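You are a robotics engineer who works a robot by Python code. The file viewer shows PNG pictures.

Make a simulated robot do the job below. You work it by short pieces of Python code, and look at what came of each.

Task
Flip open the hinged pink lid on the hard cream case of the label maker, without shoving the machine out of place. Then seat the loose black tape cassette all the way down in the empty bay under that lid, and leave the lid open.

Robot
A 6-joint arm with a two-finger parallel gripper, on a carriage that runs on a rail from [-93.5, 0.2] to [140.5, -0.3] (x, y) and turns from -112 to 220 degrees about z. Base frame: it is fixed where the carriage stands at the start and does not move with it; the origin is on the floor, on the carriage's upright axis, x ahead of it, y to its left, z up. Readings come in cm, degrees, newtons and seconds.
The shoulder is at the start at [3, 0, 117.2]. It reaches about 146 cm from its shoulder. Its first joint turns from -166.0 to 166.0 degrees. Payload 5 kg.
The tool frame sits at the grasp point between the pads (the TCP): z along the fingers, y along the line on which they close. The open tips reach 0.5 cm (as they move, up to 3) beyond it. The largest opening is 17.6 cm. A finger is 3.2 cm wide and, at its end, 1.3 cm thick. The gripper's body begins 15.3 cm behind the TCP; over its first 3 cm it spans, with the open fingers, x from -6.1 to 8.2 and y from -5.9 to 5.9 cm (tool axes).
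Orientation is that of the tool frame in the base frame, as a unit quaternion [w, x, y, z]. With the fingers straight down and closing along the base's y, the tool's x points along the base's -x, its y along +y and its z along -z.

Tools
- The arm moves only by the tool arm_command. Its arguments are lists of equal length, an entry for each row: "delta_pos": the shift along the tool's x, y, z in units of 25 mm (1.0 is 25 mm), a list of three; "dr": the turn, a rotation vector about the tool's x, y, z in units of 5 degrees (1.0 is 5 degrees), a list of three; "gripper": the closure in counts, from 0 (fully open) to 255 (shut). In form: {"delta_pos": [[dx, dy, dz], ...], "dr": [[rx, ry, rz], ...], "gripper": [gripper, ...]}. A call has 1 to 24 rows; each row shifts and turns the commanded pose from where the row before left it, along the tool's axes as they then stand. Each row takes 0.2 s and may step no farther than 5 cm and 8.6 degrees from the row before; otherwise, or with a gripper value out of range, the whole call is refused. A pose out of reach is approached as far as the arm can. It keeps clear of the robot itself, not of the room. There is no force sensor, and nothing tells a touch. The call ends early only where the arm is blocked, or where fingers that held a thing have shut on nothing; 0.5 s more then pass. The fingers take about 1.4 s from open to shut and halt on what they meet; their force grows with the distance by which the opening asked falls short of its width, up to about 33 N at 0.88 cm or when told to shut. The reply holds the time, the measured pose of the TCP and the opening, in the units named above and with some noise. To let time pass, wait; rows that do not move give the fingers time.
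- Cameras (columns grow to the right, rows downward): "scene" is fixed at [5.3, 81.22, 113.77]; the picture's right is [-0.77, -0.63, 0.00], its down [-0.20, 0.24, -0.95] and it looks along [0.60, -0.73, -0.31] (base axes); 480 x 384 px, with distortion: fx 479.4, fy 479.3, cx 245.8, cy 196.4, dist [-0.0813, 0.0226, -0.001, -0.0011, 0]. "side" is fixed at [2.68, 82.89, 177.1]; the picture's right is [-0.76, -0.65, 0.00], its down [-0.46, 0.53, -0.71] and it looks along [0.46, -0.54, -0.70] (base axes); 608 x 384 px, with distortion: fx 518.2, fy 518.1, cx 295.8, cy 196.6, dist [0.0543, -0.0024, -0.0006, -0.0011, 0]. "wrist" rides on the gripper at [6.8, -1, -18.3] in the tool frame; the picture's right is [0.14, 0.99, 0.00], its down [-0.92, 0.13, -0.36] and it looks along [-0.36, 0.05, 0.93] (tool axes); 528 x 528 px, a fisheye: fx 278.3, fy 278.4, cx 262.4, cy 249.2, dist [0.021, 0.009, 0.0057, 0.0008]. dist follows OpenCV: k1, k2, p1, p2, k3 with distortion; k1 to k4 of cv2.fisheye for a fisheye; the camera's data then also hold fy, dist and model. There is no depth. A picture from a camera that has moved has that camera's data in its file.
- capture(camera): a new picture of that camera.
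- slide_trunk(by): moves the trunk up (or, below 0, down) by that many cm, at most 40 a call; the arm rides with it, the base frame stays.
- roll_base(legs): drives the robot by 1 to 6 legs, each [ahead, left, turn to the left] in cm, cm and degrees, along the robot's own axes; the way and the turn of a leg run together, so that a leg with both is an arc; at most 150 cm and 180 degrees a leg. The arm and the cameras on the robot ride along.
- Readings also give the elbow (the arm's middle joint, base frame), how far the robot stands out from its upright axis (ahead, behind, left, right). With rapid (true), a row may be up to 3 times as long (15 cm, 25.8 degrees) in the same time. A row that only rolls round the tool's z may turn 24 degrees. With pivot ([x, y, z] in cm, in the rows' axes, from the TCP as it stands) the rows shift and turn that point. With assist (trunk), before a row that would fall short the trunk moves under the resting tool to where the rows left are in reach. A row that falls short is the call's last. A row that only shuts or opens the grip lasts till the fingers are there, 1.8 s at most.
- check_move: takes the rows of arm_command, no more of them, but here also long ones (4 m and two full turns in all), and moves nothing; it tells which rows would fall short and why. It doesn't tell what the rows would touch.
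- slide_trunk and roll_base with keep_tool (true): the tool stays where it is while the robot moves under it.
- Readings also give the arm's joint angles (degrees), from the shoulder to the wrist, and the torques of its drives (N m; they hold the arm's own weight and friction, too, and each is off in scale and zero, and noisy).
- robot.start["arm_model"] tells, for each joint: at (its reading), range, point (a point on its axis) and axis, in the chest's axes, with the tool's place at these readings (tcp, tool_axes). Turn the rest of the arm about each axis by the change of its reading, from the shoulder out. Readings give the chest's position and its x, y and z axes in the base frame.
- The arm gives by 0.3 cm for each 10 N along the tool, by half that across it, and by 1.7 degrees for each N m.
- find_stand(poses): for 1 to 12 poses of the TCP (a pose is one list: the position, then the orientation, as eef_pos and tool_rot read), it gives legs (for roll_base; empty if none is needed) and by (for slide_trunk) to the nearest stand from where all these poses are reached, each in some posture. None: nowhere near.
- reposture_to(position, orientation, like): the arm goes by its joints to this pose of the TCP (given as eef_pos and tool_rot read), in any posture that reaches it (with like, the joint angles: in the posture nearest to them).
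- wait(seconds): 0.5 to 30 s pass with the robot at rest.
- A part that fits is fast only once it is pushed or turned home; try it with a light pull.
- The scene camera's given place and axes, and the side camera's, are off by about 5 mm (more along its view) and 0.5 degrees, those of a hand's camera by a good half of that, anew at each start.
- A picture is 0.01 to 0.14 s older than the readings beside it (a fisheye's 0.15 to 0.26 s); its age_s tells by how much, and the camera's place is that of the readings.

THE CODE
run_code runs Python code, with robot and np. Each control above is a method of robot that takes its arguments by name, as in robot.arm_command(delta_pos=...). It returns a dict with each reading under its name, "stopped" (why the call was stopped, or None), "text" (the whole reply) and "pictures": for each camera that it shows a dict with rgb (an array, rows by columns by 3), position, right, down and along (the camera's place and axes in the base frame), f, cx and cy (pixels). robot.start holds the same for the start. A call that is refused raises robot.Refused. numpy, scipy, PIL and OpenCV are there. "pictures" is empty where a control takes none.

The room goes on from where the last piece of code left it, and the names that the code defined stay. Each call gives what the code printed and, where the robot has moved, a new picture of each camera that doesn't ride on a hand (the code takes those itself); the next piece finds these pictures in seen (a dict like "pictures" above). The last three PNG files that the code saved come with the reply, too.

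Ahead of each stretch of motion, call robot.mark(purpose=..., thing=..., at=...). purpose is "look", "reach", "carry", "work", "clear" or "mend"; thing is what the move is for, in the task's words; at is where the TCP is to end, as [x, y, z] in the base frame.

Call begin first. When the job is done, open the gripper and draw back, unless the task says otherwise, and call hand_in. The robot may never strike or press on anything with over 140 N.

Request:
begin()

```text
The code runs in /workdir/runs/start0.
clock: 0.0
eef_pos: [85.46, -3.89, 105.06]
tool_rot: [0.001, 0.0, 1.0, 0.001]
gripper_width: 17.62
joint angles: [2.7, 38.3, 0.0, 92.2, 0.0, 49.5, -2.7]
joint torques: [7.45, -67.15, -2.74, -20.94, 0.04, 0.09, -0.26]
elbow: [46.83, -2.01, 165.61]
trunk travel left (down, up): [-13.9, 21.1]
robot x, y, heading: [0.06, 0.25, -0.2]
stands out: [163.6, 116.5, 35.1, 24.7]
chest position: [0.01, -0.09, 117.35]
chest axes: [[1.0, 0.0, 0.0], [0.0, 1.0, 0.0], [0.0, 0.0, 1.0]]
at 0 s; pictures: scene, side
```

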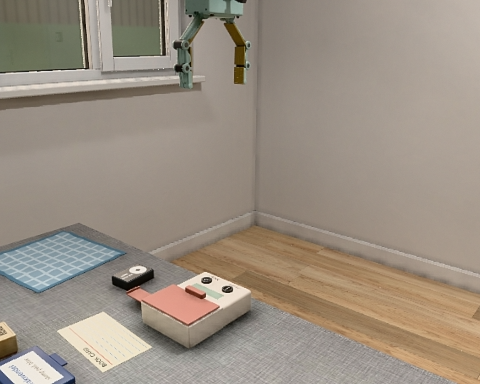

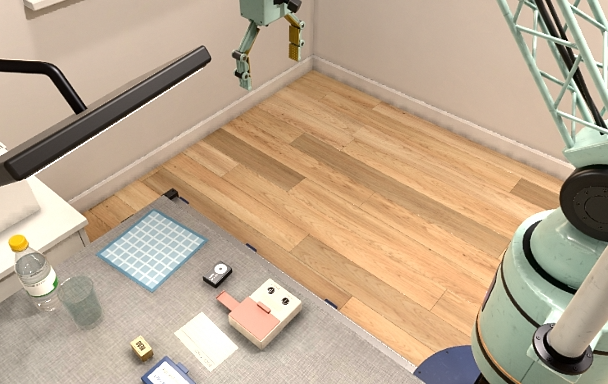

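```python
import cv2, json
from PIL import Image
print(robot.start.keys())
print(robot.start['text'])
print(robot.start['arm_model'])
P={}
for c in ['scene','side','wrist']:
    r=robot.capture(camera=c)
    P[c]=r['pictures'][c]
    print({k:v for k,v in P[c].items() if k!='rgb'})
def crop(img,x0,y0,x1,y1,s,name):
    im=cv2.resize(np.ascontiguousarray(img[y0:y1,x0:x1]),None,fx=s,fy=s,interpolation=cv2.INTER_CUBIC)
    Image.fromarray(im).save(name)
crop(P['scene']['rgb'],100,250,270,360,6,'a.png')
crop(P['side']['rgb'],190,250,320,360,7,'b.png')
crop(P['wrist']['rgb'],0,0,528,528,2,'c.png')
```

```text
dict_keys(['stopped', 'text', 'clock', 'eef_pos', 'tool_rot', 'gripper_width', 'joint angles', 'joint torques', 'elbow', 'trunk travel left (down, up)', 'robot x, y, heading', 'stands out', 'chest position', 'chest axes', 'pictures', 'arm_model'])
clock: 0.0
eef_pos: [85.46, -3.89, 105.06]
tool_rot: [0.001, 0.0, 1.0, 0.001]
gripper_width: 17.62
joint angles: [2.7, 38.3, 0.0, 92.2, 0.0, 49.5, -2.7]
joint torques: [7.45, -67.15, -2.74, -20.94, 0.04, 0.09, -0.26]
elbow: [46.83, -2.01, 165.61]
trunk travel left (down, up): [-13.9, 21.1]
robot x, y, heading: [0.06, 0.25, -0.2]
stands out: [163.6, 116.5, 35.1, 24.7]
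chest position: [0.01, -0.09, 117.35]
chest axes: [[1.0, 0.0, 0.0], [0.0, 1.0, 0.0], [0.0, 0.0, 1.0]]
{'at': [2.68, 38.29, 0.0, 92.23, 0.0, 49.48, -2.69], 'range': [[-164.0, 164.0], [-84.0, 118.0], [0.0, 0.0], [2.0, 147.0], [-164.0, 164.0], [-115.0, 115.0], [-172.0, 172.0]], 'point': [[3.0, 0.0, -17.8], [3.0, 0.0, 0.0], [15.06, -0.57, 15.3], [46.73, -2.05, 48.2], [61.09, -2.72, 41.84], [85.38, -3.86, 21.06], [85.38, -3.86, 14.06]], 'axis': [[0.0, 0.0, -1.0], [0.0468, 0.9989, 0.0], [0.0, 0.0, 0.0], [0.0468, 0.9989, 0.0], [0.7594, -0.0356, -0.6496], [0.0468, 0.9989, 0.0], [0.0, 0.0, -1.0]], 'slides': [False, False, False, False, False, False, False], 'tcp': [85.38, -3.86, -12.24], 'tool_axes': [[-1.0, -0.0001, 0.0], [-0.0001, 1.0, 0.0], [0.0, 0.0, -1.0]]}
{'position': array([  5.3 ,  81.22, 113.77]), 'right': array([-0.7726, -0.6348,  0.    ]), 'down': array([-0.196 ,  0.2385, -0.9511]), 'along': array([ 0.6038, -0.7349, -0.3087]), 'f': 479.4, 'cx': 245.8, 'cy': 196.4, 'fy': 479.3, 'dist': array([-0.0813,  0.0226, -0.001 , -0.0011,  0.    ]), 'model': 'radial', 'age_s': 0.037}
{'position': array([  2.68,  82.89, 177.1 ]), 'right': array([-0.7606, -0.6492,  0.    ]), 'down': array([-0.4564,  0.5347, -0.7112]), 'along': array([ 0.4617, -0.5409, -0.703 ]), 'f': 518.2, 'cx': 295.8, 'cy': 196.6, 'fy': 518.1, 'dist': array([ 0.0543, -0.0024, -0.0006, -0.0011,  0.    ]), 'model': 'radial', 'age_s': 0.034}
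{'position': array([ 78.44,  -4.84, 123.19]), 'right': array([-1.373e-01,  9.905e-01, -5.000e-04]), 'down': array([0.9233, 0.1282, 0.362 ]), 'along': array([ 0.3587,  0.0493, -0.9321]), 'f': 278.3, 'cx': 262.4, 'cy': 249.2, 'fy': 278.4, 'dist': array([0.021 , 0.009 , 0.0057, 0.0008]), 'model': 'fisheye', 'age_s': 0.231}
at 0 s; pictures: a.png, b.png, c.png
```

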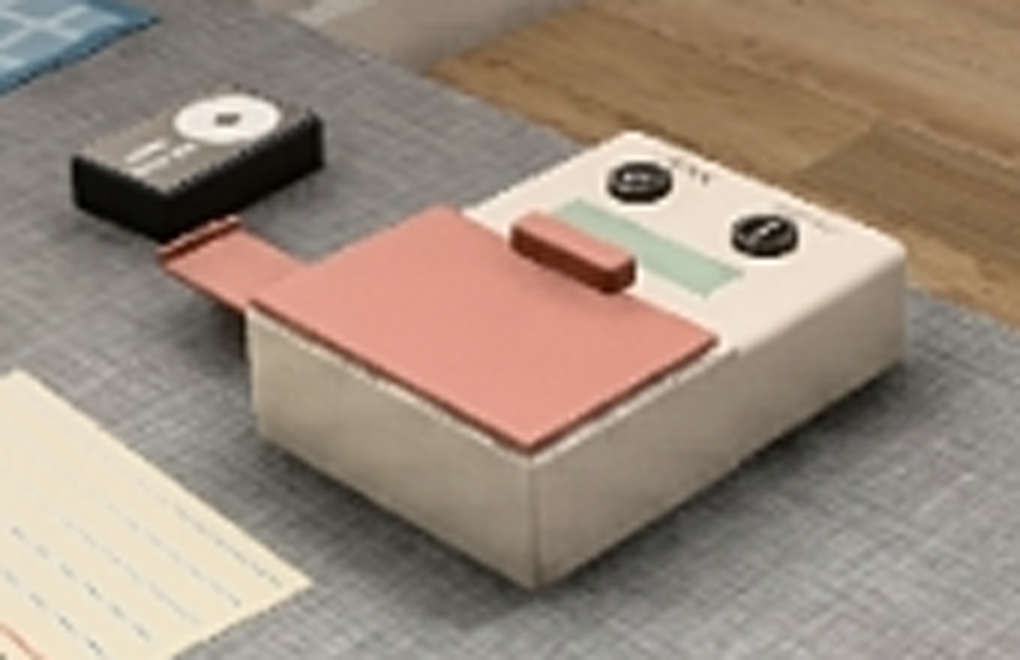

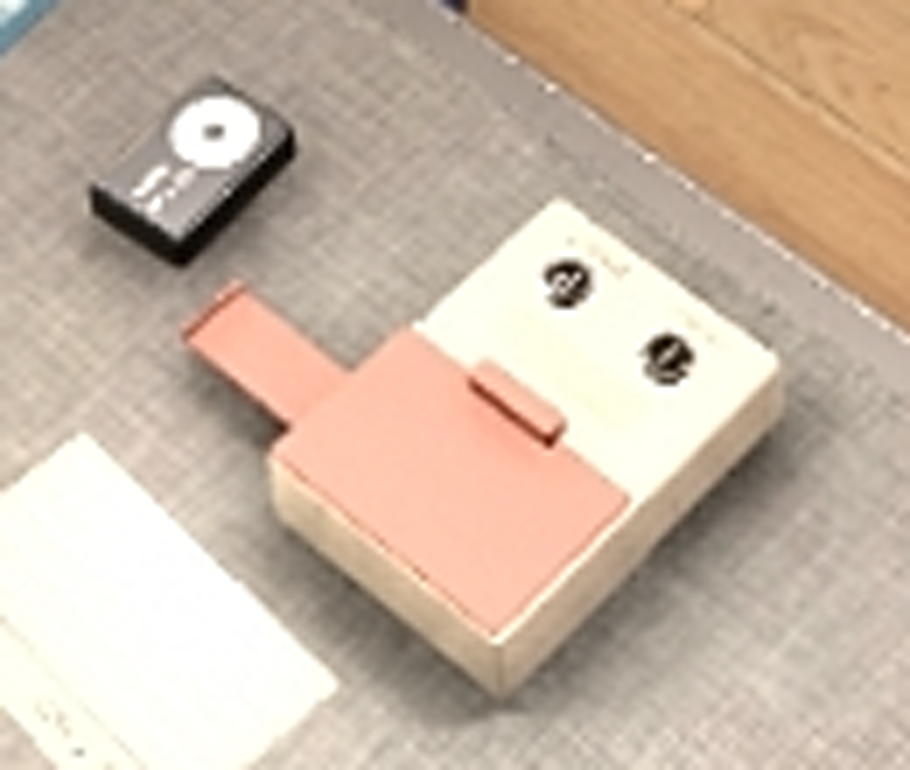

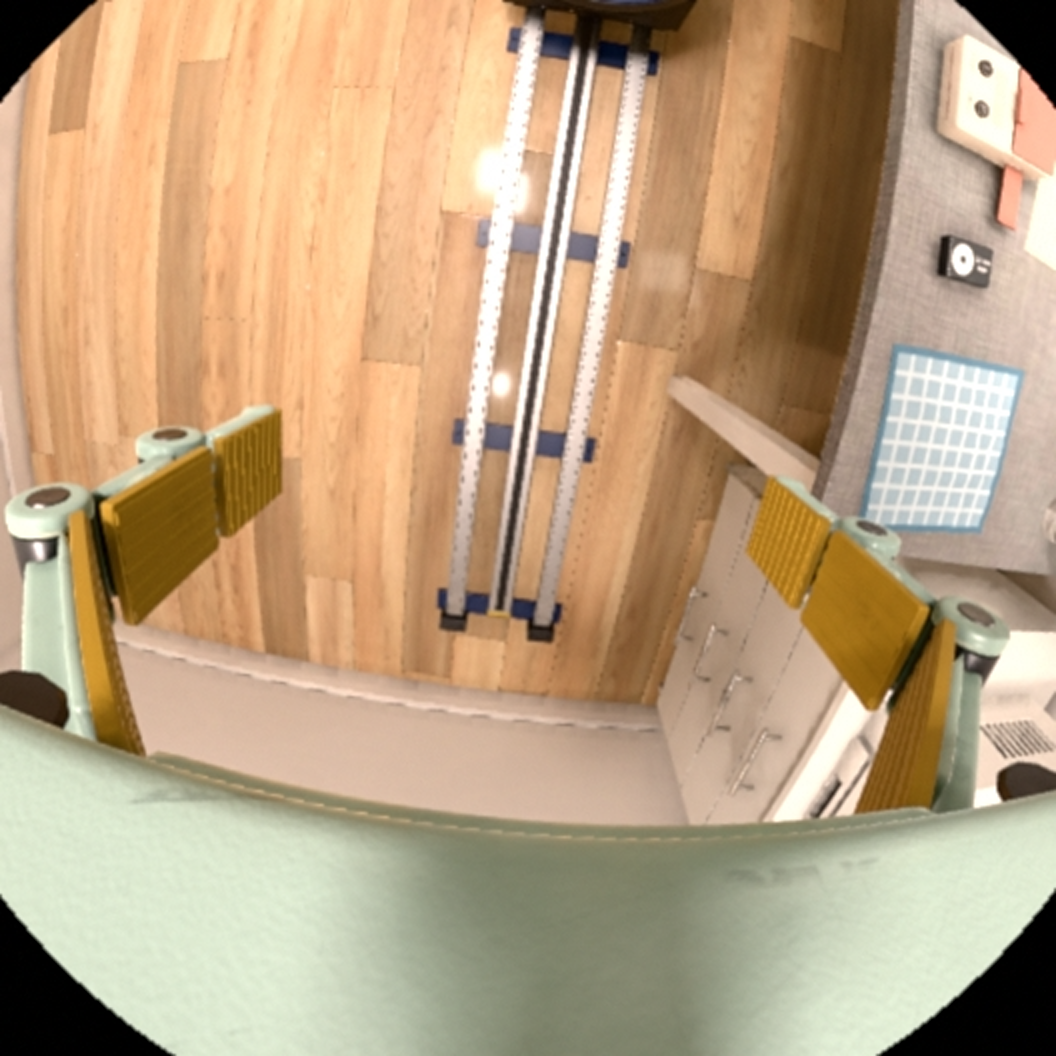

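```python
from scipy.spatial.transform import Rotation as Rot
from scipy.optimize import least_squares
np.set_printoptions(precision=2,suppress=True,linewidth=150)
def Kof(p): return np.array([[p['f'],0,p['cx']],[0,p.get('fy',p['f']),p['cy']],[0,0,1.]])
def Rof(p):
    R=np.array([p['right'],p['down'],p['along']],float)
    u,s,vt=np.linalg.svd(R); return u@vt
def ray(p,uv):
    pt=np.array(uv,float).reshape(1,1,2)
    if p['model']=='fisheye':
        n=cv2.fisheye.undistortPoints(pt,Kof(p),np.array(p['dist'],float).reshape(4,1)).ravel()
    else:
        n=cv2.undistortPoints(pt,Kof(p),np.array(p['dist'],float)).ravel()
    d=Rof(p).T@np.array([n[0],n[1],1]); return np.array(p['position'],float),d/np.linalg.norm(d)
def proj(p,X):
    X=np.atleast_2d(np.array(X,float)); c=(X-p['position'])@Rof(p).T
    if p['model']=='fisheye':
        r=np.hypot(c[:,0],c[:,1]); th=np.arctan2(r,c[:,2]); k=p['dist']
        td=th*(1+k[0]*th**2+k[1]*th**4+k[2]*th**6+k[3]*th**8)
        return np.stack([p['f']*td*c[:,0]/r+p['cx'],p['fy']*td*c[:,1]/r+p['cy']],1)
    return cv2.projectPoints(c,np.zeros(3),np.zeros(3),Kof(p),np.array(p['dist'],float))[0].reshape(-1,2)
def tri(obs):
    A=np.zeros((3,3));b=np.zeros(3); rs=[ray(p,uv) for p,uv in obs]
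    for o,d in rs:
        M=np.eye(3)-np.outer(d,d);A+=M;b+=M@o
    X=np.linalg.solve(A,b)
    return X,[round(float(np.linalg.norm(np.cross(X-o,d))),2) for o,d in rs]
def onz(p,uv,z):
    o,d=ray(p,uv); return o+d*(z-o[2])/d[2]
def un(x0,y0,s): return lambda u,v:(x0+(u+.5)/s-.5,y0+(v+.5)/s-.5)
a=un(100,250,6);b=un(190,250,7);c=un(0,0,2)
pts={'lid back near':(a(528,447),b(493,637)),'lid back far':(a(250,299),b(273,452)),'lid front near':(a(718,339),b(630,497)),'lid front far':(a(440,205),b(410,325)),
'btn1':(a(639,178),b(568,282)),'btn2':(a(764,232),b(668,358)),'case bottom':(a(537,590),b(503,699)),'cass hub':(a(228,119),b(214,131)),
'cass c1':(a(72,156),b(91,187)),'cass c2':(a(160,194),b(175,238)),'cass c3':(a(322,113),b(295,125)),'cass c4':(a(236,82),b(215,77)),'cass bot':(a(162,242),b(180,268)),
'tray':(a(160,250),b(182,331)),'tray2':(a(232,217),b(238,282)),'paper':(a(313,583),b(338,686)),'paper2':(a(17,369),b(82,433)),
'bar a':(a(612,268),b(548,434)),'bar b':(a(513,224),b(471,375)),'bar c':(a(636,257),b(566,417)),'bar d':(a(535,211),b(488,361)),'case front near':(a(906,243),b(780,358)),'case front far':(a(630,128),b(558,197))}
for k,(u,v) in pts.items():
    print(k,*tri([(P['scene'],u),(P['side'],v)]))
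print(tri([(P['scene'],pts['btn1'][0]),(P['side'],pts['btn1'][1]),(P['wrist'],c(982,108))]))
print(tri([(P['scene'],pts['btn2'][0]),(P['side'],pts['btn2'][1]),(P['wrist'],c(986,68))]))
print(tri([(P['scene'],pts['cass hub'][0]),(P['side'],pts['cass hub'][1]),(P['wrist'],c(963,259))]))
```

```text
lid back near [44.78 45.   79.31] [0.04, 0.04]
lid back far [54.42 44.75 79.21] [0.05, 0.05]
lid front near [45.01 38.68 78.96] [0.01, 0.01]
lid front far [54.51 38.62 79.14] [0.03, 0.03]
btn1 [51.92 34.05 78.92] [0.04, 0.04]
btn2 [47.52 34.15 78.95] [0.05, 0.05]
case bottom [44.71 44.95 75.67] [0.0, 0.0]
cass hub [66.45 36.12 76.71] [0.11, 0.11]
cass c1 [67.85 40.47 76.77] [0.12, 0.12]
cass c2 [64.22 40.12 76.72] [0.04, 0.04]
cass c3 [64.47 34.23 76.82] [0.06, 0.06]
cass c4 [68.11 34.49 76.75] [0.11, 0.11]
cass bot [64.   40.32 75.42] [0.01, 0.01]
tray [60.96 42.66 77.25] [0.12, 0.12]
tray2 [61.07 40.16 77.14] [0.05, 0.05]
paper [48.92 47.78 75.46] [0.04, 0.04]
paper2 [61.69 46.7  75.32] [0.09, 0.09]
bar a [48.02 39.07 79.9 ] [0.03, 0.03]
bar b [51.34 39.08 79.91] [0.01, 0.01]
bar c [48.05 38.22 79.82] [0.02, 0.02]
bar d [51.24 38.41 80.02] [0.0, 0.0]
case front near [45.06 31.56 78.39] [0.09, 0.09]
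case front far [54.69 31.53 78.47] [0.03, 0.03]
(array([51.37, 34.29, 79.38]), [0.29, 0.26, 0.44])
(array([47.03, 34.37, 79.39]), [0.31, 0.23, 0.44])
(array([65.88, 36.37, 77.12]), [0.11, 0.33, 0.3])
at 0 s; pictures: none, as the robot has not moved
```

```python
def avg(cam,n=6):
    ps=[robot.capture(camera=cam) for i in range(n)]
    p=dict(ps[-1]['pictures'][cam])
    p['rgb']=np.mean([q['pictures'][cam]['rgb'].astype(float) for q in ps],0).round().astype(np.uint8)
    for k in ['position','right','down','along']:
        p[k]=np.mean([q['pictures'][cam][k] for q in ps],0)
    if 'eef_pos' in ps[-1]:
        p['eef']=np.mean([q['eef_pos'] for q in ps],0)
        p['R']=Rot.from_quat([np.roll(q['tool_rot'],-1) for q in ps]).mean().as_matrix()
        p['w']=np.mean([q['gripper_width'] for q in ps])
    return p
P0={c:avg(c) for c in ['scene','side','wrist']}
print(robot.capture(camera='wrist')['text'])
crop(P0['scene']['rgb'],160,0,270,100,9,'a.png')
crop(P0['side']['rgb'],0,0,330,230,3,'b.png')
w=P0['wrist']['rgb']
im=np.hstack([w[190:330,30:160],w[225:365,355:485]])
crop(im,0,0,260,140,5,'c.png')
```

```text
taken
at 0 s; pictures: a.png, b.png, c.png
```

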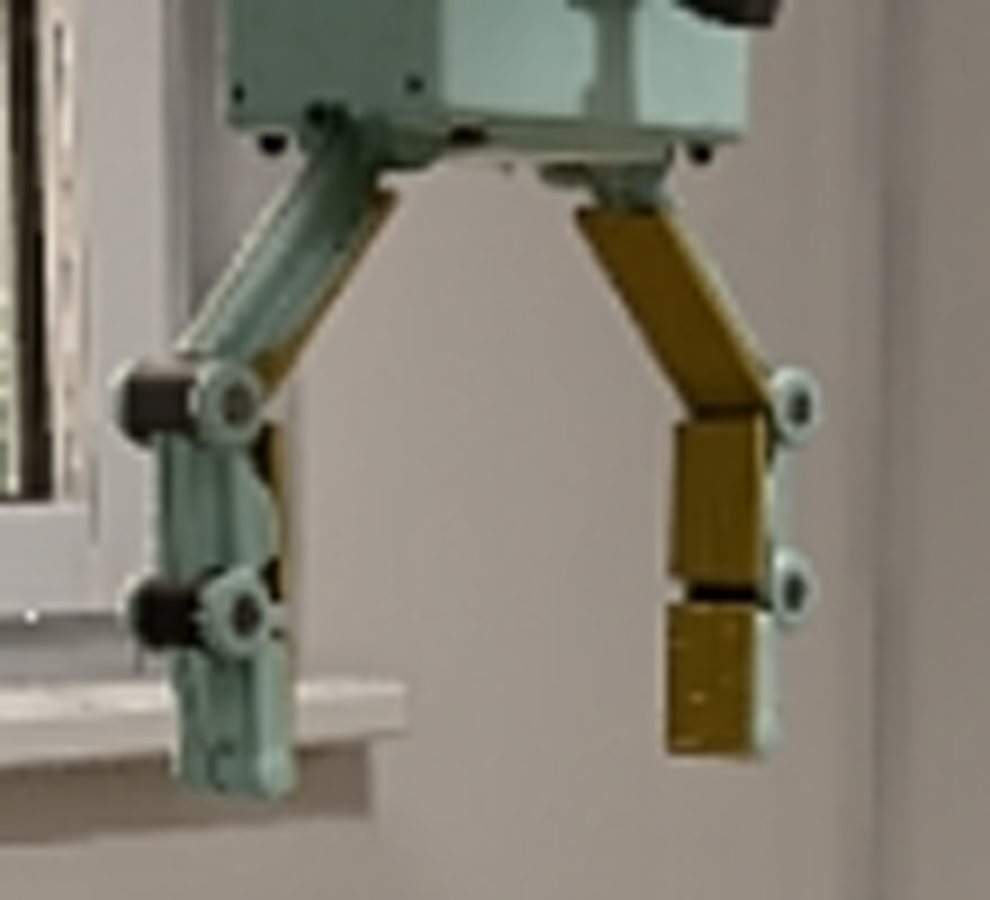

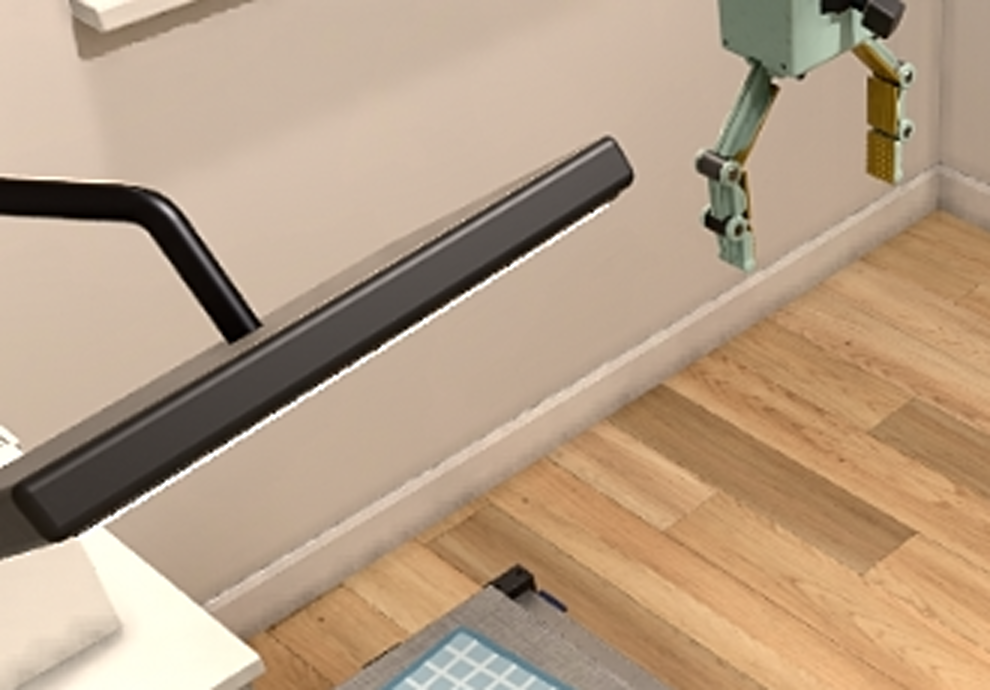

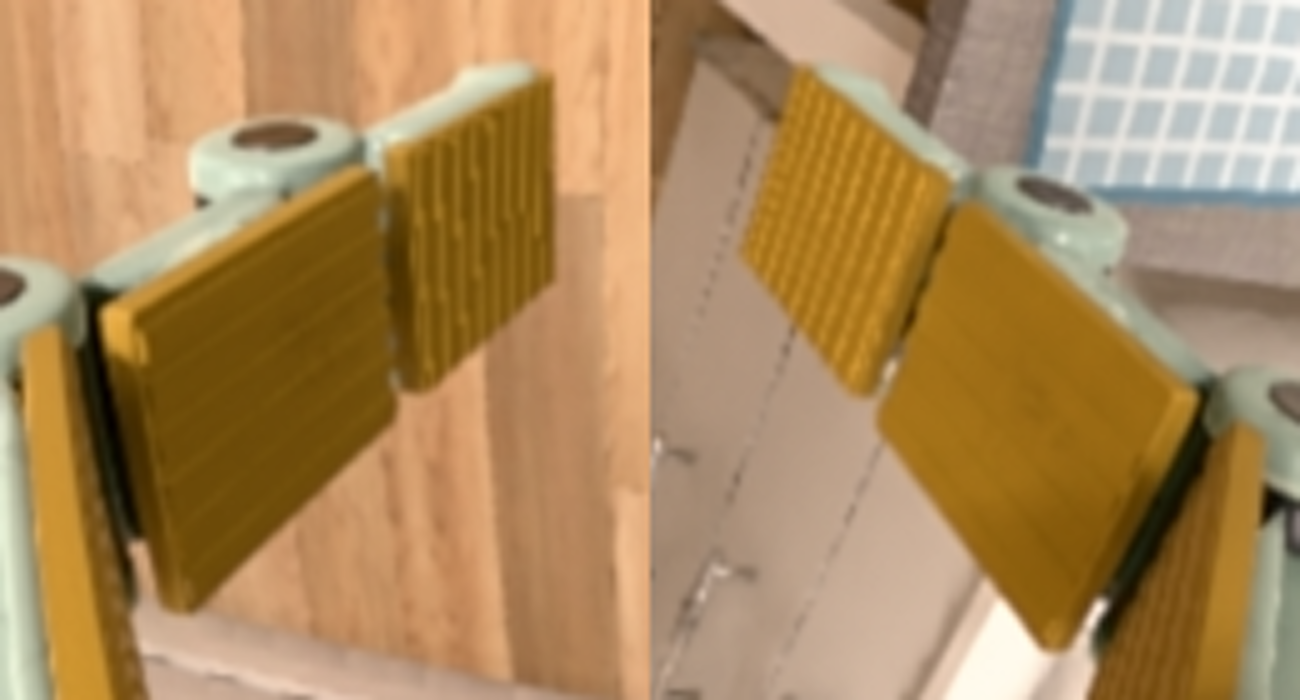

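```python
b3=un(0,0,3)
for z in [110,115,120,125,130,135,140,150]:
    A=onz(P0['side'],b3(634,182),z);B=onz(P0['side'],b3(55,542),z)
    print(z,A,B,np.linalg.norm(A-B).round(1),proj(P0['scene'],[A,B]).ravel(), proj(P0['wrist'],[A]).ravel())
def enh(img,lo,hi,sig=1.2):
    g=cv2.GaussianBlur(img.astype(np.float32),(0,0),sig); return np.clip((g-lo)/(hi-lo)*255,0,255).astype(np.uint8)
crop(enh(P0['side']['rgb'],90,220),0,180,440,384,3,'a.png')
crop(enh(P0['scene']['rgb'],60,180),0,0,480,384,2.5,'b.png')
crop(P0['side']['rgb'],0,0,608,384,2,'c.png')
```

```text
110 [ 94.13   8.25 110.  ] [ 89.05  61.7  110.  ] 53.7 [ 147.96   59.51 -117.69   74.75] [398.78 392.81]
115 [ 87.31  13.81 115.  ] [ 82.62  63.28 115.  ] 49.7 [ 146.86   36.27 -125.87   37.87] [530.53 367.6 ]
120 [ 80.5   19.38 120.  ] [ 76.18  64.86 120.  ] 45.7 [ 145.58    8.17 -135.85   -7.71] [683.11 317.58]
125 [ 73.69  24.94 125.  ] [ 69.74  66.44 125.  ] 41.7 [ 144.05  -26.46 -148.47  -65.54] [840.05 250.78]
130 [ 66.87  30.5  130.  ] [ 63.31  68.02 130.  ] 37.7 [ 142.2   -70.11 -165.66 -141.84] [987.24 176.16]
135 [ 60.06  36.06 135.  ] [ 56.87  69.6  135.  ] 33.7 [ 139.87 -126.77 -192.96 -250.33] [1113.19  101.76]
140 [ 53.24  41.62 140.  ] [ 50.44  71.18 140.  ] 29.7 [ 136.76 -203.4  -252.74 -436.02] [1215.88   32.83]
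150 [ 39.61  52.75 150.  ] [ 37.56  74.33 150.  ] 21.7 [  119.17  -517.21 -2345.92 -5144.06] [1364.91  -82.6 ]
at 0 s; pictures: a.png, b.png, c.png
```

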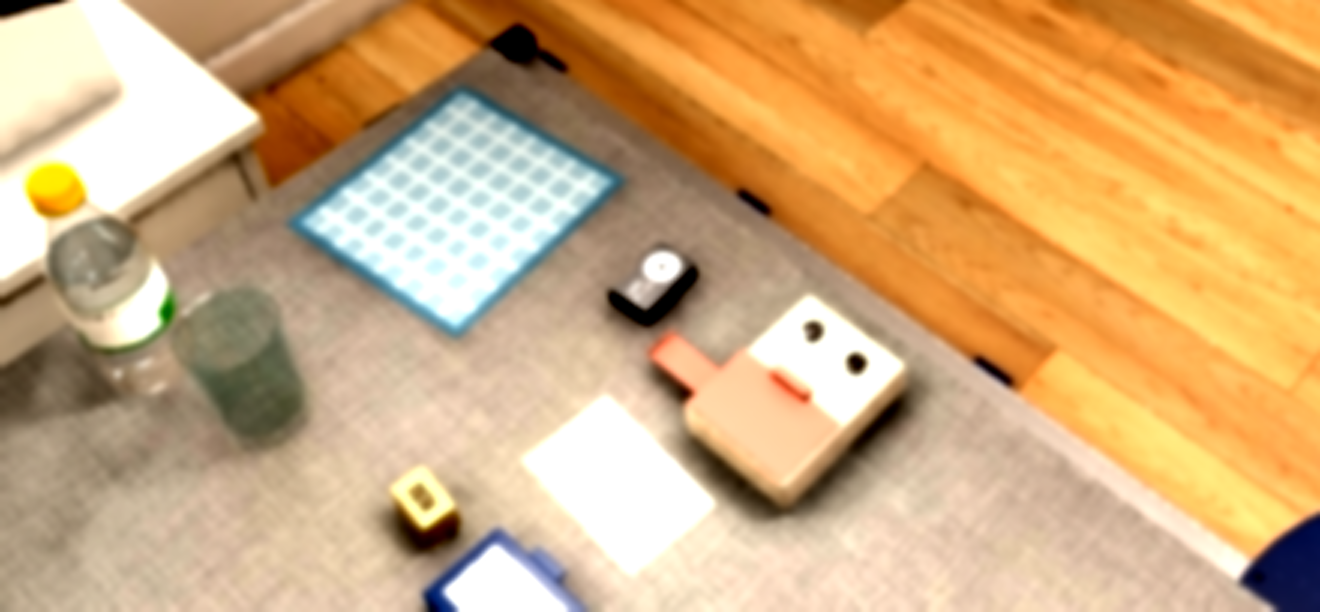

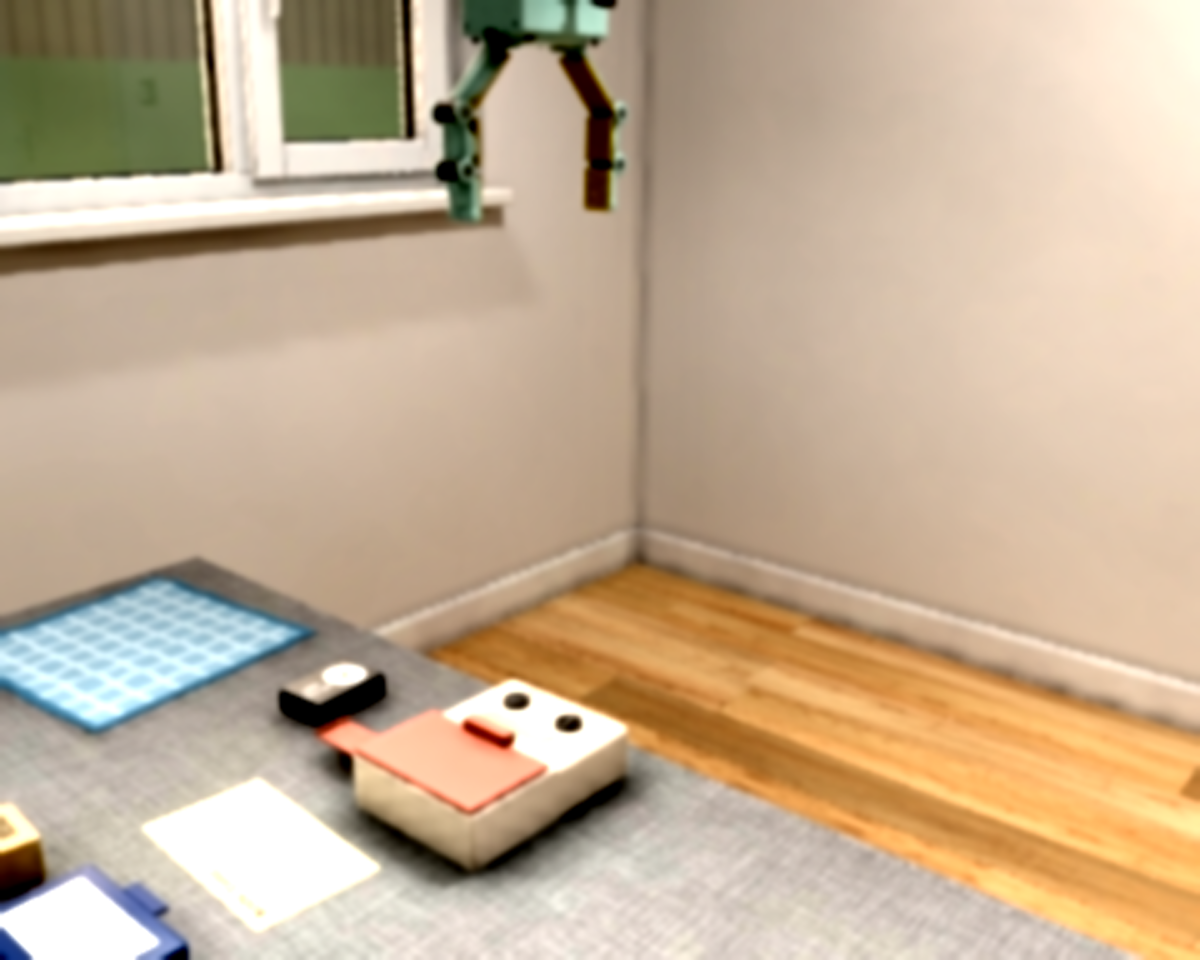

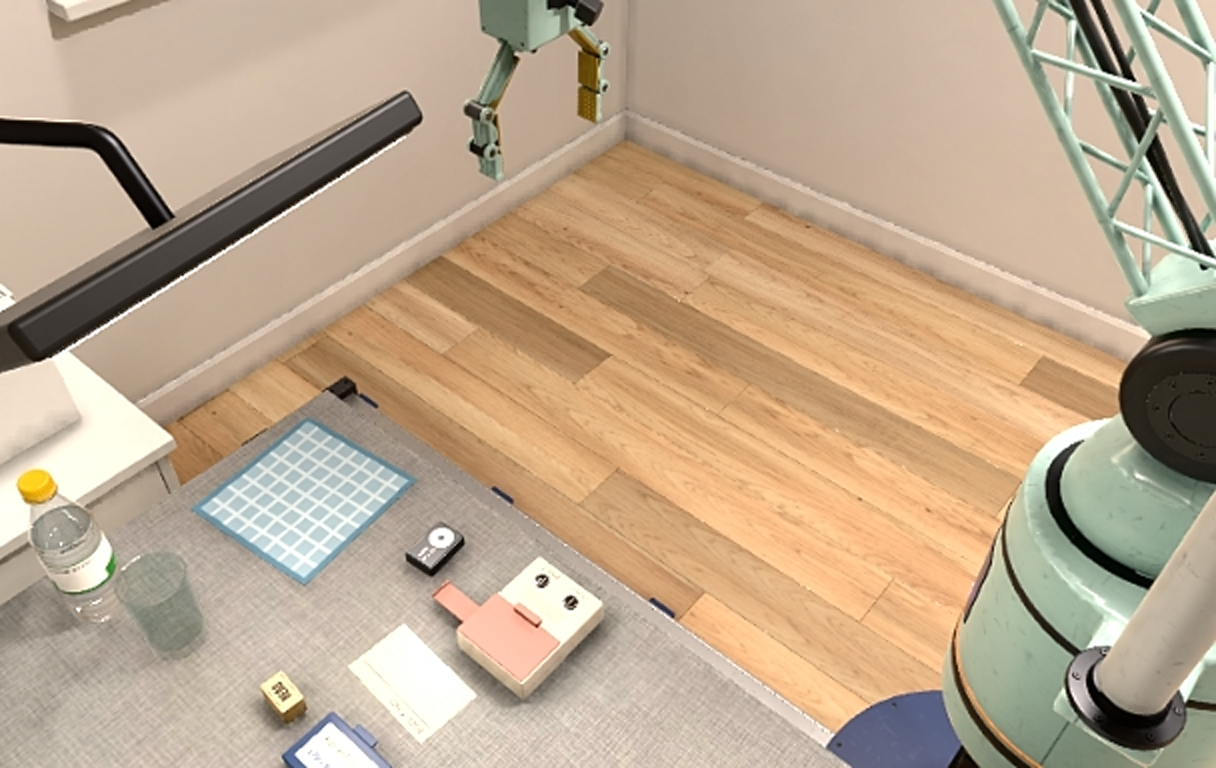

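```python
AM=robot.start['arm_model']
def fk(q,chest):
    R=np.eye(3);t=np.zeros(3);pts=[]
    for i in range(7):
        p=np.array(AM['point'][i]);ax=np.array(AM['axis'][i])
        pts.append(R@p+t+chest)
        if np.linalg.norm(ax)==0: continue
        Ri=Rot.from_rotvec(ax/np.linalg.norm(ax)*np.radians(q[i]-AM['at'][i])).as_matrix()
        t=t+R@(p-Ri@p);R=R@Ri
    return R@np.array(AM['tcp'])+t+chest,R@np.array(AM['tool_axes']).T,np.array(pts)
def ik(p,R,q0,chest):
    def f(q):
        pp,RR,_=fk(q,chest); return np.r_[pp-p,30*Rot.from_matrix(RR@R.T).as_rotvec(),q[2]]
    s=least_squares(f,q0);return s.x,s.cost
Rx=lambda d:Rot.from_euler('x',d,degrees=True).as_matrix()
Rz=lambda d:Rot.from_euler('z',d,degrees=True).as_matrix()
Rdown=np.diag([-1.,1,-1])
def Rlid(phi,yaw=0): return Rz(yaw)@Rx(-phi)@Rz(90)@Rdown
lamp=np.array([onz(P0['side'],b3(634,182),z)*(1-s)+s*onz(P0['side'],b3(55,542),z) for z in np.arange(121,165,1.) for s in np.linspace(0,1,25)])
def lampd(pts):
    S=np.vstack([np.linspace(pts[1],pts[3],30),np.linspace(pts[3],pts[5],30),np.linspace(pts[5],pts[6],5)])
    return np.linalg.norm(S[:,None]-lamp[None],axis=2).min()
H=np.array([49.7,44.9,79.1]);G=np.array([49.7,38.7,79.35])
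for bx in [0,-20,-30]:
    chest=np.array([bx,0,117.3]);q=np.array(AM['at'])
    R0=Rlid(-50);p0=G-R0@np.array([1.6,0,3])
    rv=Rot.from_matrix(R0@Rdown.T).as_rotvec()
    for s in np.linspace(0,1,12):
        q,_=ik(np.array([85.4+bx,-3.9,105])*(1-s)+s*p0,Rot.from_rotvec(rv*s).as_matrix()@Rdown,q,chest)
    print('base',bx)
    for th in range(0,111,10):
        p=H+Rx(-th)@(p0-H);R=Rx(-th)@R0
        q,c_=ik(p,R,q,chest);_,_,pp=fk(q,chest)
        if th%20==0 or th==110: print(th,q.round(0),round(c_,3),'wrist',pp[5].round(0),'elbow',pp[3].round(0),'lamp',lampd(pp).round(1))
    for pos in [[52,42,92],[66,37,84],[66,37,79]]:
        q,c_=ik(np.array(pos),Rlid(0),q,chest);_,_,pp=fk(q,chest);print(pos,q.round(0),lampd(pp).round(1))
```

```text
base 0
0 [ -14.   55.    0.  140.  115.   55. -198.] 0.0 wrist [ 50.  12. 104.] elbow [ 57.  14. 151.] lamp 21.6
20 [ -26.   44.   -0.  137.  118.   31. -182.] 0.0 wrist [ 50.  22. 114.] elbow [ 47.  21. 161.] lamp 18.5
40 [ -37.   40.   -0.  129.   56.   10. -108.] 0.0 wrist [ 50.  36. 119.] elbow [ 39.  27. 164.] lamp 12.4
60 [-47.  42.  -0. 116. -14.  29. -30.] 0.0 wrist [ 50.  50. 120.] elbow [ 35.  34. 162.] lamp 7.2
80 [-54.  50.  -0. 102. -21.  55. -20.] 0.0 wrist [ 50.  64. 116.] elbow [ 34.  43. 155.] lamp 5.6
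100 [-58.  61.   0.  86. -24.  79. -17.] 0.0 wrist [ 50.  75. 107.] elbow [ 34.  50. 144.] lamp 8.1
110 [-60.  68.  -0.  78. -26.  91. -17.] 0.0 wrist [ 50.  79. 102.] elbow [ 34.  53. 138.] lamp 12.8
[52, 42, 92] [-41.  36.   0. 121.   0.  23. -49.] 7.7
[66, 37, 84] [-30.  47.   0. 110.  -0.  23. -60.] 3.8
[66, 37, 79] [-30.  51.   0. 110.  -0.  20. -60.] 4.8
base -20
0 [ -10.   56.   -0.  115.   93.   49. -169.] 0.0 wrist [ 50.  12. 104.] elbow [ 39.  10. 150.] lamp 30.0
20 [ -19.   48.   -0.  114.   76.   29. -143.] 0.0 wrist [ 50.  22. 114.] elbow [ 32.  16. 157.] lamp 23.4
40 [-28.  46.   0. 106.  22.  24. -82.] 0.0 wrist [ 50.  36. 119.] elbow [ 27.  24. 159.] lamp 16.3
60 [-37.  50.   0.  95. -12.  42. -44.] 0.0 wrist [ 50.  50. 120.] elbow [ 25.  31. 156.] lamp 12.9
80 [-44.  58.  -0.  80. -23.  65. -32.] 0.0 wrist [ 50.  64. 116.] elbow [ 25.  40. 148.] lamp 14.5
100 [-48.  70.  -0.  62. -31.  90. -30.] 0.0 wrist [ 50.  75. 107.] elbow [ 25.  47. 136.] lamp 21.5
110 [-50.  77.   0.  52. -35. 102. -31.] 0.0 wrist [ 50.  79. 102.] elbow [ 24.  49. 128.] lamp 27.2
[52, 42, 92] [-31.  45.   0.  98.   0.  37. -59.] 10.6
[66, 37, 84] [-24.  56.  -0.  83.   0.  41. -66.] 8.7
[66, 37, 79] [-24.  59.   0.  82.  -0.  38. -66.] 11.4
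base -30
0 [  -9.   59.    0.  102.   83.   50. -155.] 0.0 wrist [ 50.  12. 104.] elbow [ 30.   9. 147.] lamp 32.9
20 [ -16.   52.   -0.  100.   60.   34. -127.] 0.0 wrist [ 50.  22. 114.] elbow [ 25.  15. 153.] lamp 24.7
40 [-25.  51.  -0.  93.  17.  33. -79.] 0.0 wrist [ 50.  36. 119.] elbow [ 21.  22. 155.] lamp 17.8
60 [-33.  55.  -0.  81. -11.  50. -49.] 0.0 wrist [ 50.  50. 120.] elbow [ 20.  30. 151.] lamp 15.8
80 [-40.  64.   0.  65. -24.  73. -39.] 0.0 wrist [ 50.  64. 116.] elbow [ 19.  38. 142.] lamp 19.7
100 [-44.  77.   0.  43. -34.  98. -39.] 0.0 wrist [ 50.  75. 107.] elbow [ 19.  45. 127.] lamp 26.9
110 [-46.  88.   0.  23. -41. 113. -45.] 0.0 wrist [ 50.  79. 102.] elbow [ 18.  47. 115.] lamp 32.8
[52, 42, 92] [-28.  50.  -0.  84.  -0.  45. -62.] 11.9
[66, 37, 84] [-22.  63.   0.  64.  -0.  52. -68.] 10.1
[66, 37, 79] [-22.  66.  -0.  64.   0.  50. -68.] 14.0
at 0 s; pictures: none, as the robot has not moved
```

```python
print([robot.capture(camera='wrist')['pictures']['wrist']['position'] for i in range(3)])
def q2R(q): return Rot.from_quat(np.roll(q,-1)).as_matrix()
def R2q(R): return np.roll(Rot.from_matrix(R).as_quat(),1)
Rt=q2R(robot.start['tool_rot']);pt=np.array(robot.start['eef_pos'])
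print(Rt.T@(P0['wrist']['position']-pt)); print(np.round(Rof(P0['wrist'])@Rt,4).tolist())
robot.mark(purpose='reach',thing='hinged pink lid',at=[60.4,-3.9,105])
r=robot.roll_base(legs=[[-25,0,0]])
print(r['text'])
```

```text
[array([ 78.44,  -4.84, 123.19]), array([ 78.44,  -4.84, 123.19]), array([ 78.44,  -4.84, 123.19])]
[  6.98  -0.91 -18.15]
[[0.1373, 0.9905, 0.0022], [-0.924, 0.1289, -0.3599], [-0.3568, 0.0474, 0.933]]
clock: 2.0
eef_pos: [60.45, -3.56, 104.99]
tool_rot: [0.001, -0.001, 1.0, 0.001]
gripper_width: 17.62
joint angles: [2.7, 38.3, 0.0, 92.3, 0.0, 49.4, -2.7]
joint torques: [7.57, -66.99, -2.46, -20.85, 0.04, 0.13, -0.36]
elbow: [21.84, -1.95, 165.31]
trunk travel left (down, up): [-13.9, 21.1]
robot x, y, heading: [-25.15, 0.25, 0.3]
stands out: [188.6, 91.5, 35.1, 24.7]
chest position: [-25.04, 0.04, 117.12]
chest axes: [[1.0, 0.0022, 0.0], [-0.0022, 1.0, 0.0], [0.0, 0.0, 1.0]]
at 2 s; pictures: scene, side
```

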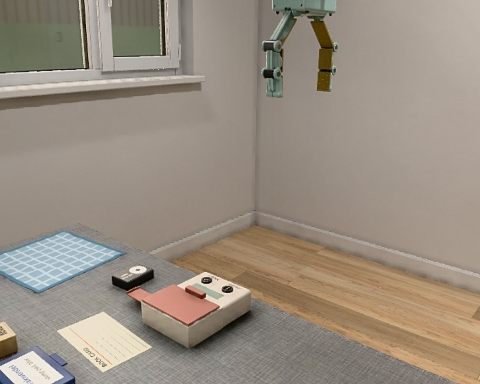

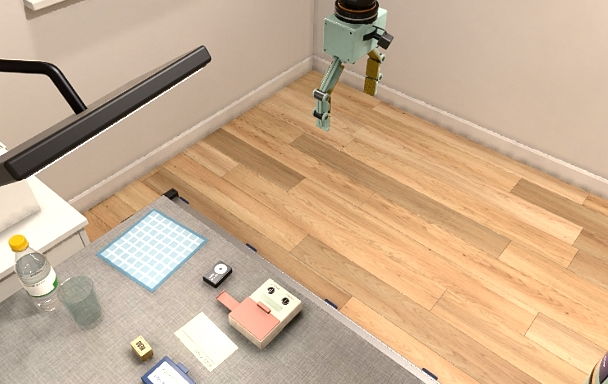

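```python
P1={c:avg(c) for c in ['scene','side','wrist']}
# camera mount as given
Cpos=np.array([6.8,-1,-18.3])
Rt0=np.array(AM['tool_axes']).T
Rc=Rof(P0['wrist'])@Rt0   # rows: cam axes in tool frame
print(np.round(Rc,4).tolist())
def toolpose(p=None):
    if p is None: p=robot.capture(camera='wrist')['pictures']['wrist']
    R=Rof(p).T@Rc; u,s,vt=np.linalg.svd(R);R=u@vt
    return np.array(p['position'])-R@Cpos,R
print(toolpose(P0['wrist'])[0],toolpose(P1['wrist'])[0],R2q(toolpose(P1['wrist'])[1]).round(4).tolist())
cmd={'p':toolpose()[0],'R':toolpose()[1],'g':0}
LOG=[]
def rows(poses):
    p,R=cmd['p'],cmd['R'];dp=[];dr=[];g=[]
    for (pn,Rn,gn) in poses:
        dp.append((R.T@(pn-p)/2.5).tolist());dr.append((np.degrees(Rot.from_matrix(R.T@Rn).as_rotvec())/5).tolist());g.append(int(round(gn)));p,R=pn,Rn
    return dict(delta_pos=dp,dr=dr,gripper=g)
def run(poses):
    r=robot.arm_command(**rows(poses))
    cmd.update(p=np.array(poses[-1][0]),R=poses[-1][1],g=poses[-1][2])
    p,R=toolpose();LOG.append((r,p,R))
    print('stopped',r['stopped'],'| t',r['clock'],'| cmd',cmd['p'],'cam',p,'read',r['eef_pos'],'| rot err',np.degrees(Rot.from_matrix(R@cmd['R'].T).as_rotvec()),'| w',r['gripper_width'])
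    print('  q',r['joint angles'],'tau',r['joint torques'])
    if r['stopped']: print(r['text'])
    return r
def ease(n,a=0.25):
    t=(np.arange(n)+.5)/n;v=np.minimum(1,np.minimum(t,1-t)/a);return np.cumsum(v)/v.sum()
def seg(p1,R1,g1,n,via=None,start=None,a=0.25,gfrac=1.0):
    p0,R0,g0=start if start is not None else (cmd['p'],cmd['R'],cmd['g'])
    p1=np.array(p1,float);rv=Rot.from_matrix(R1@R0.T).as_rotvec();out=[]
    ctrl=[p0]+([np.array(v,float) for v in via] if via is not None else [])+[p1]
    for s in ease(n,a):
        c_=list(ctrl)
        while len(c_)>1: c_=[c_[i]*(1-s)+c_[i+1]*s for i in range(len(c_)-1)]
        out.append((c_[0],Rot.from_rotvec(rv*s).as_matrix()@R0,g0+(g1-g0)*min(1,s/gfrac)))
    return out
path=seg([49.7,32.5,93],Rlid(-45),175,18,via=[[52,22,103]])
print(robot.check_move(**rows(path))['text'])
robot.mark(purpose='reach',thing='hinged pink lid',at=[49.7,37.7,82.6])
r=run(path)
P2={c:avg(c) for c in ['scene','side','wrist']}
crop(P2['wrist']['rgb'],0,0,528,528,2,'c.png')
```

```text
[[0.1372, 0.9905, 0.0005], [-0.9233, 0.1281, -0.362], [-0.3587, 0.0492, 0.9322]]
[ 85.24  -3.84 104.89] [ 60.3   -3.72 104.99] [0.0005, -0.0013, 1.0, 0.0007]
every row is in reach
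stopped None | t 6.5 | cmd [49.7 32.5 93. ] cam [49.62 32.45 92.83] read [49.86, 32.54, 92.98] | rot err [-0.06 -0.12 -0.05] | w 5.65
  q [-7.0, 46.8, 0.0, 111.0, 75.4, 46.4, -149.0] tau [7.84, -67.87, -2.51, -14.09, 0.9, 2.22, -0.35]
at 7 s; pictures: scene, side, c.png
```

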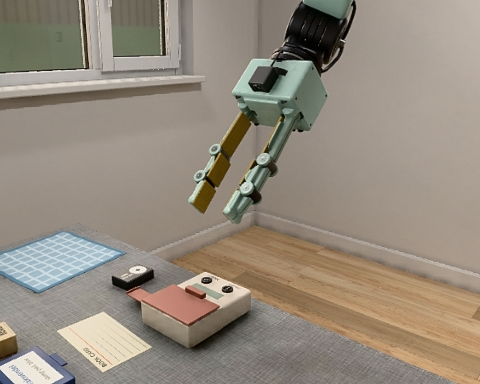

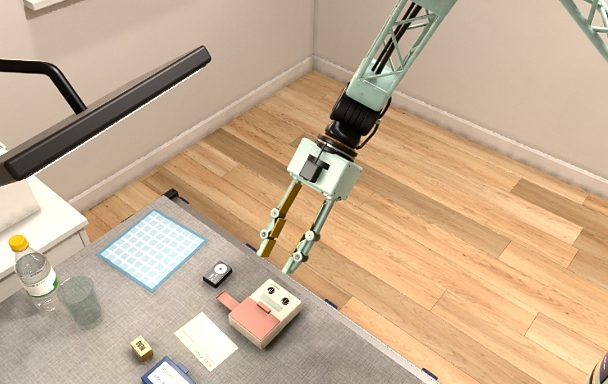

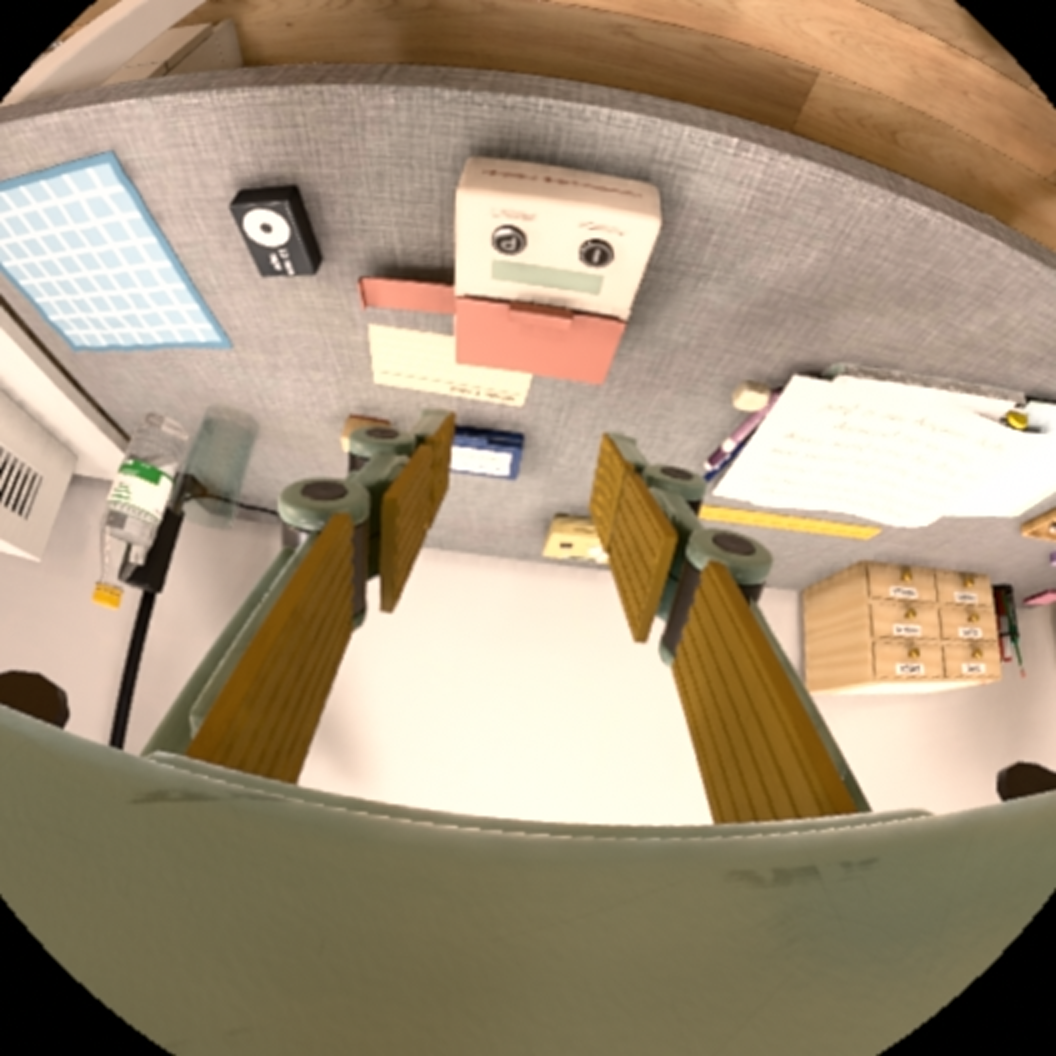

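```python
print(onz(P2['wrist'],c(188,485),75.6))
crop(P2['wrist']['rgb'],200,70,350,270,6,'a.png')
crop(P2['scene']['rgb'],175,130,285,235,10,'b.png')
crop(P2['side']['rgb'],240,200,330,290,11,'c.png')
```

```text
[94.82 82.1  75.6 ]
at 7 s; pictures: a.png, b.png, c.png
```

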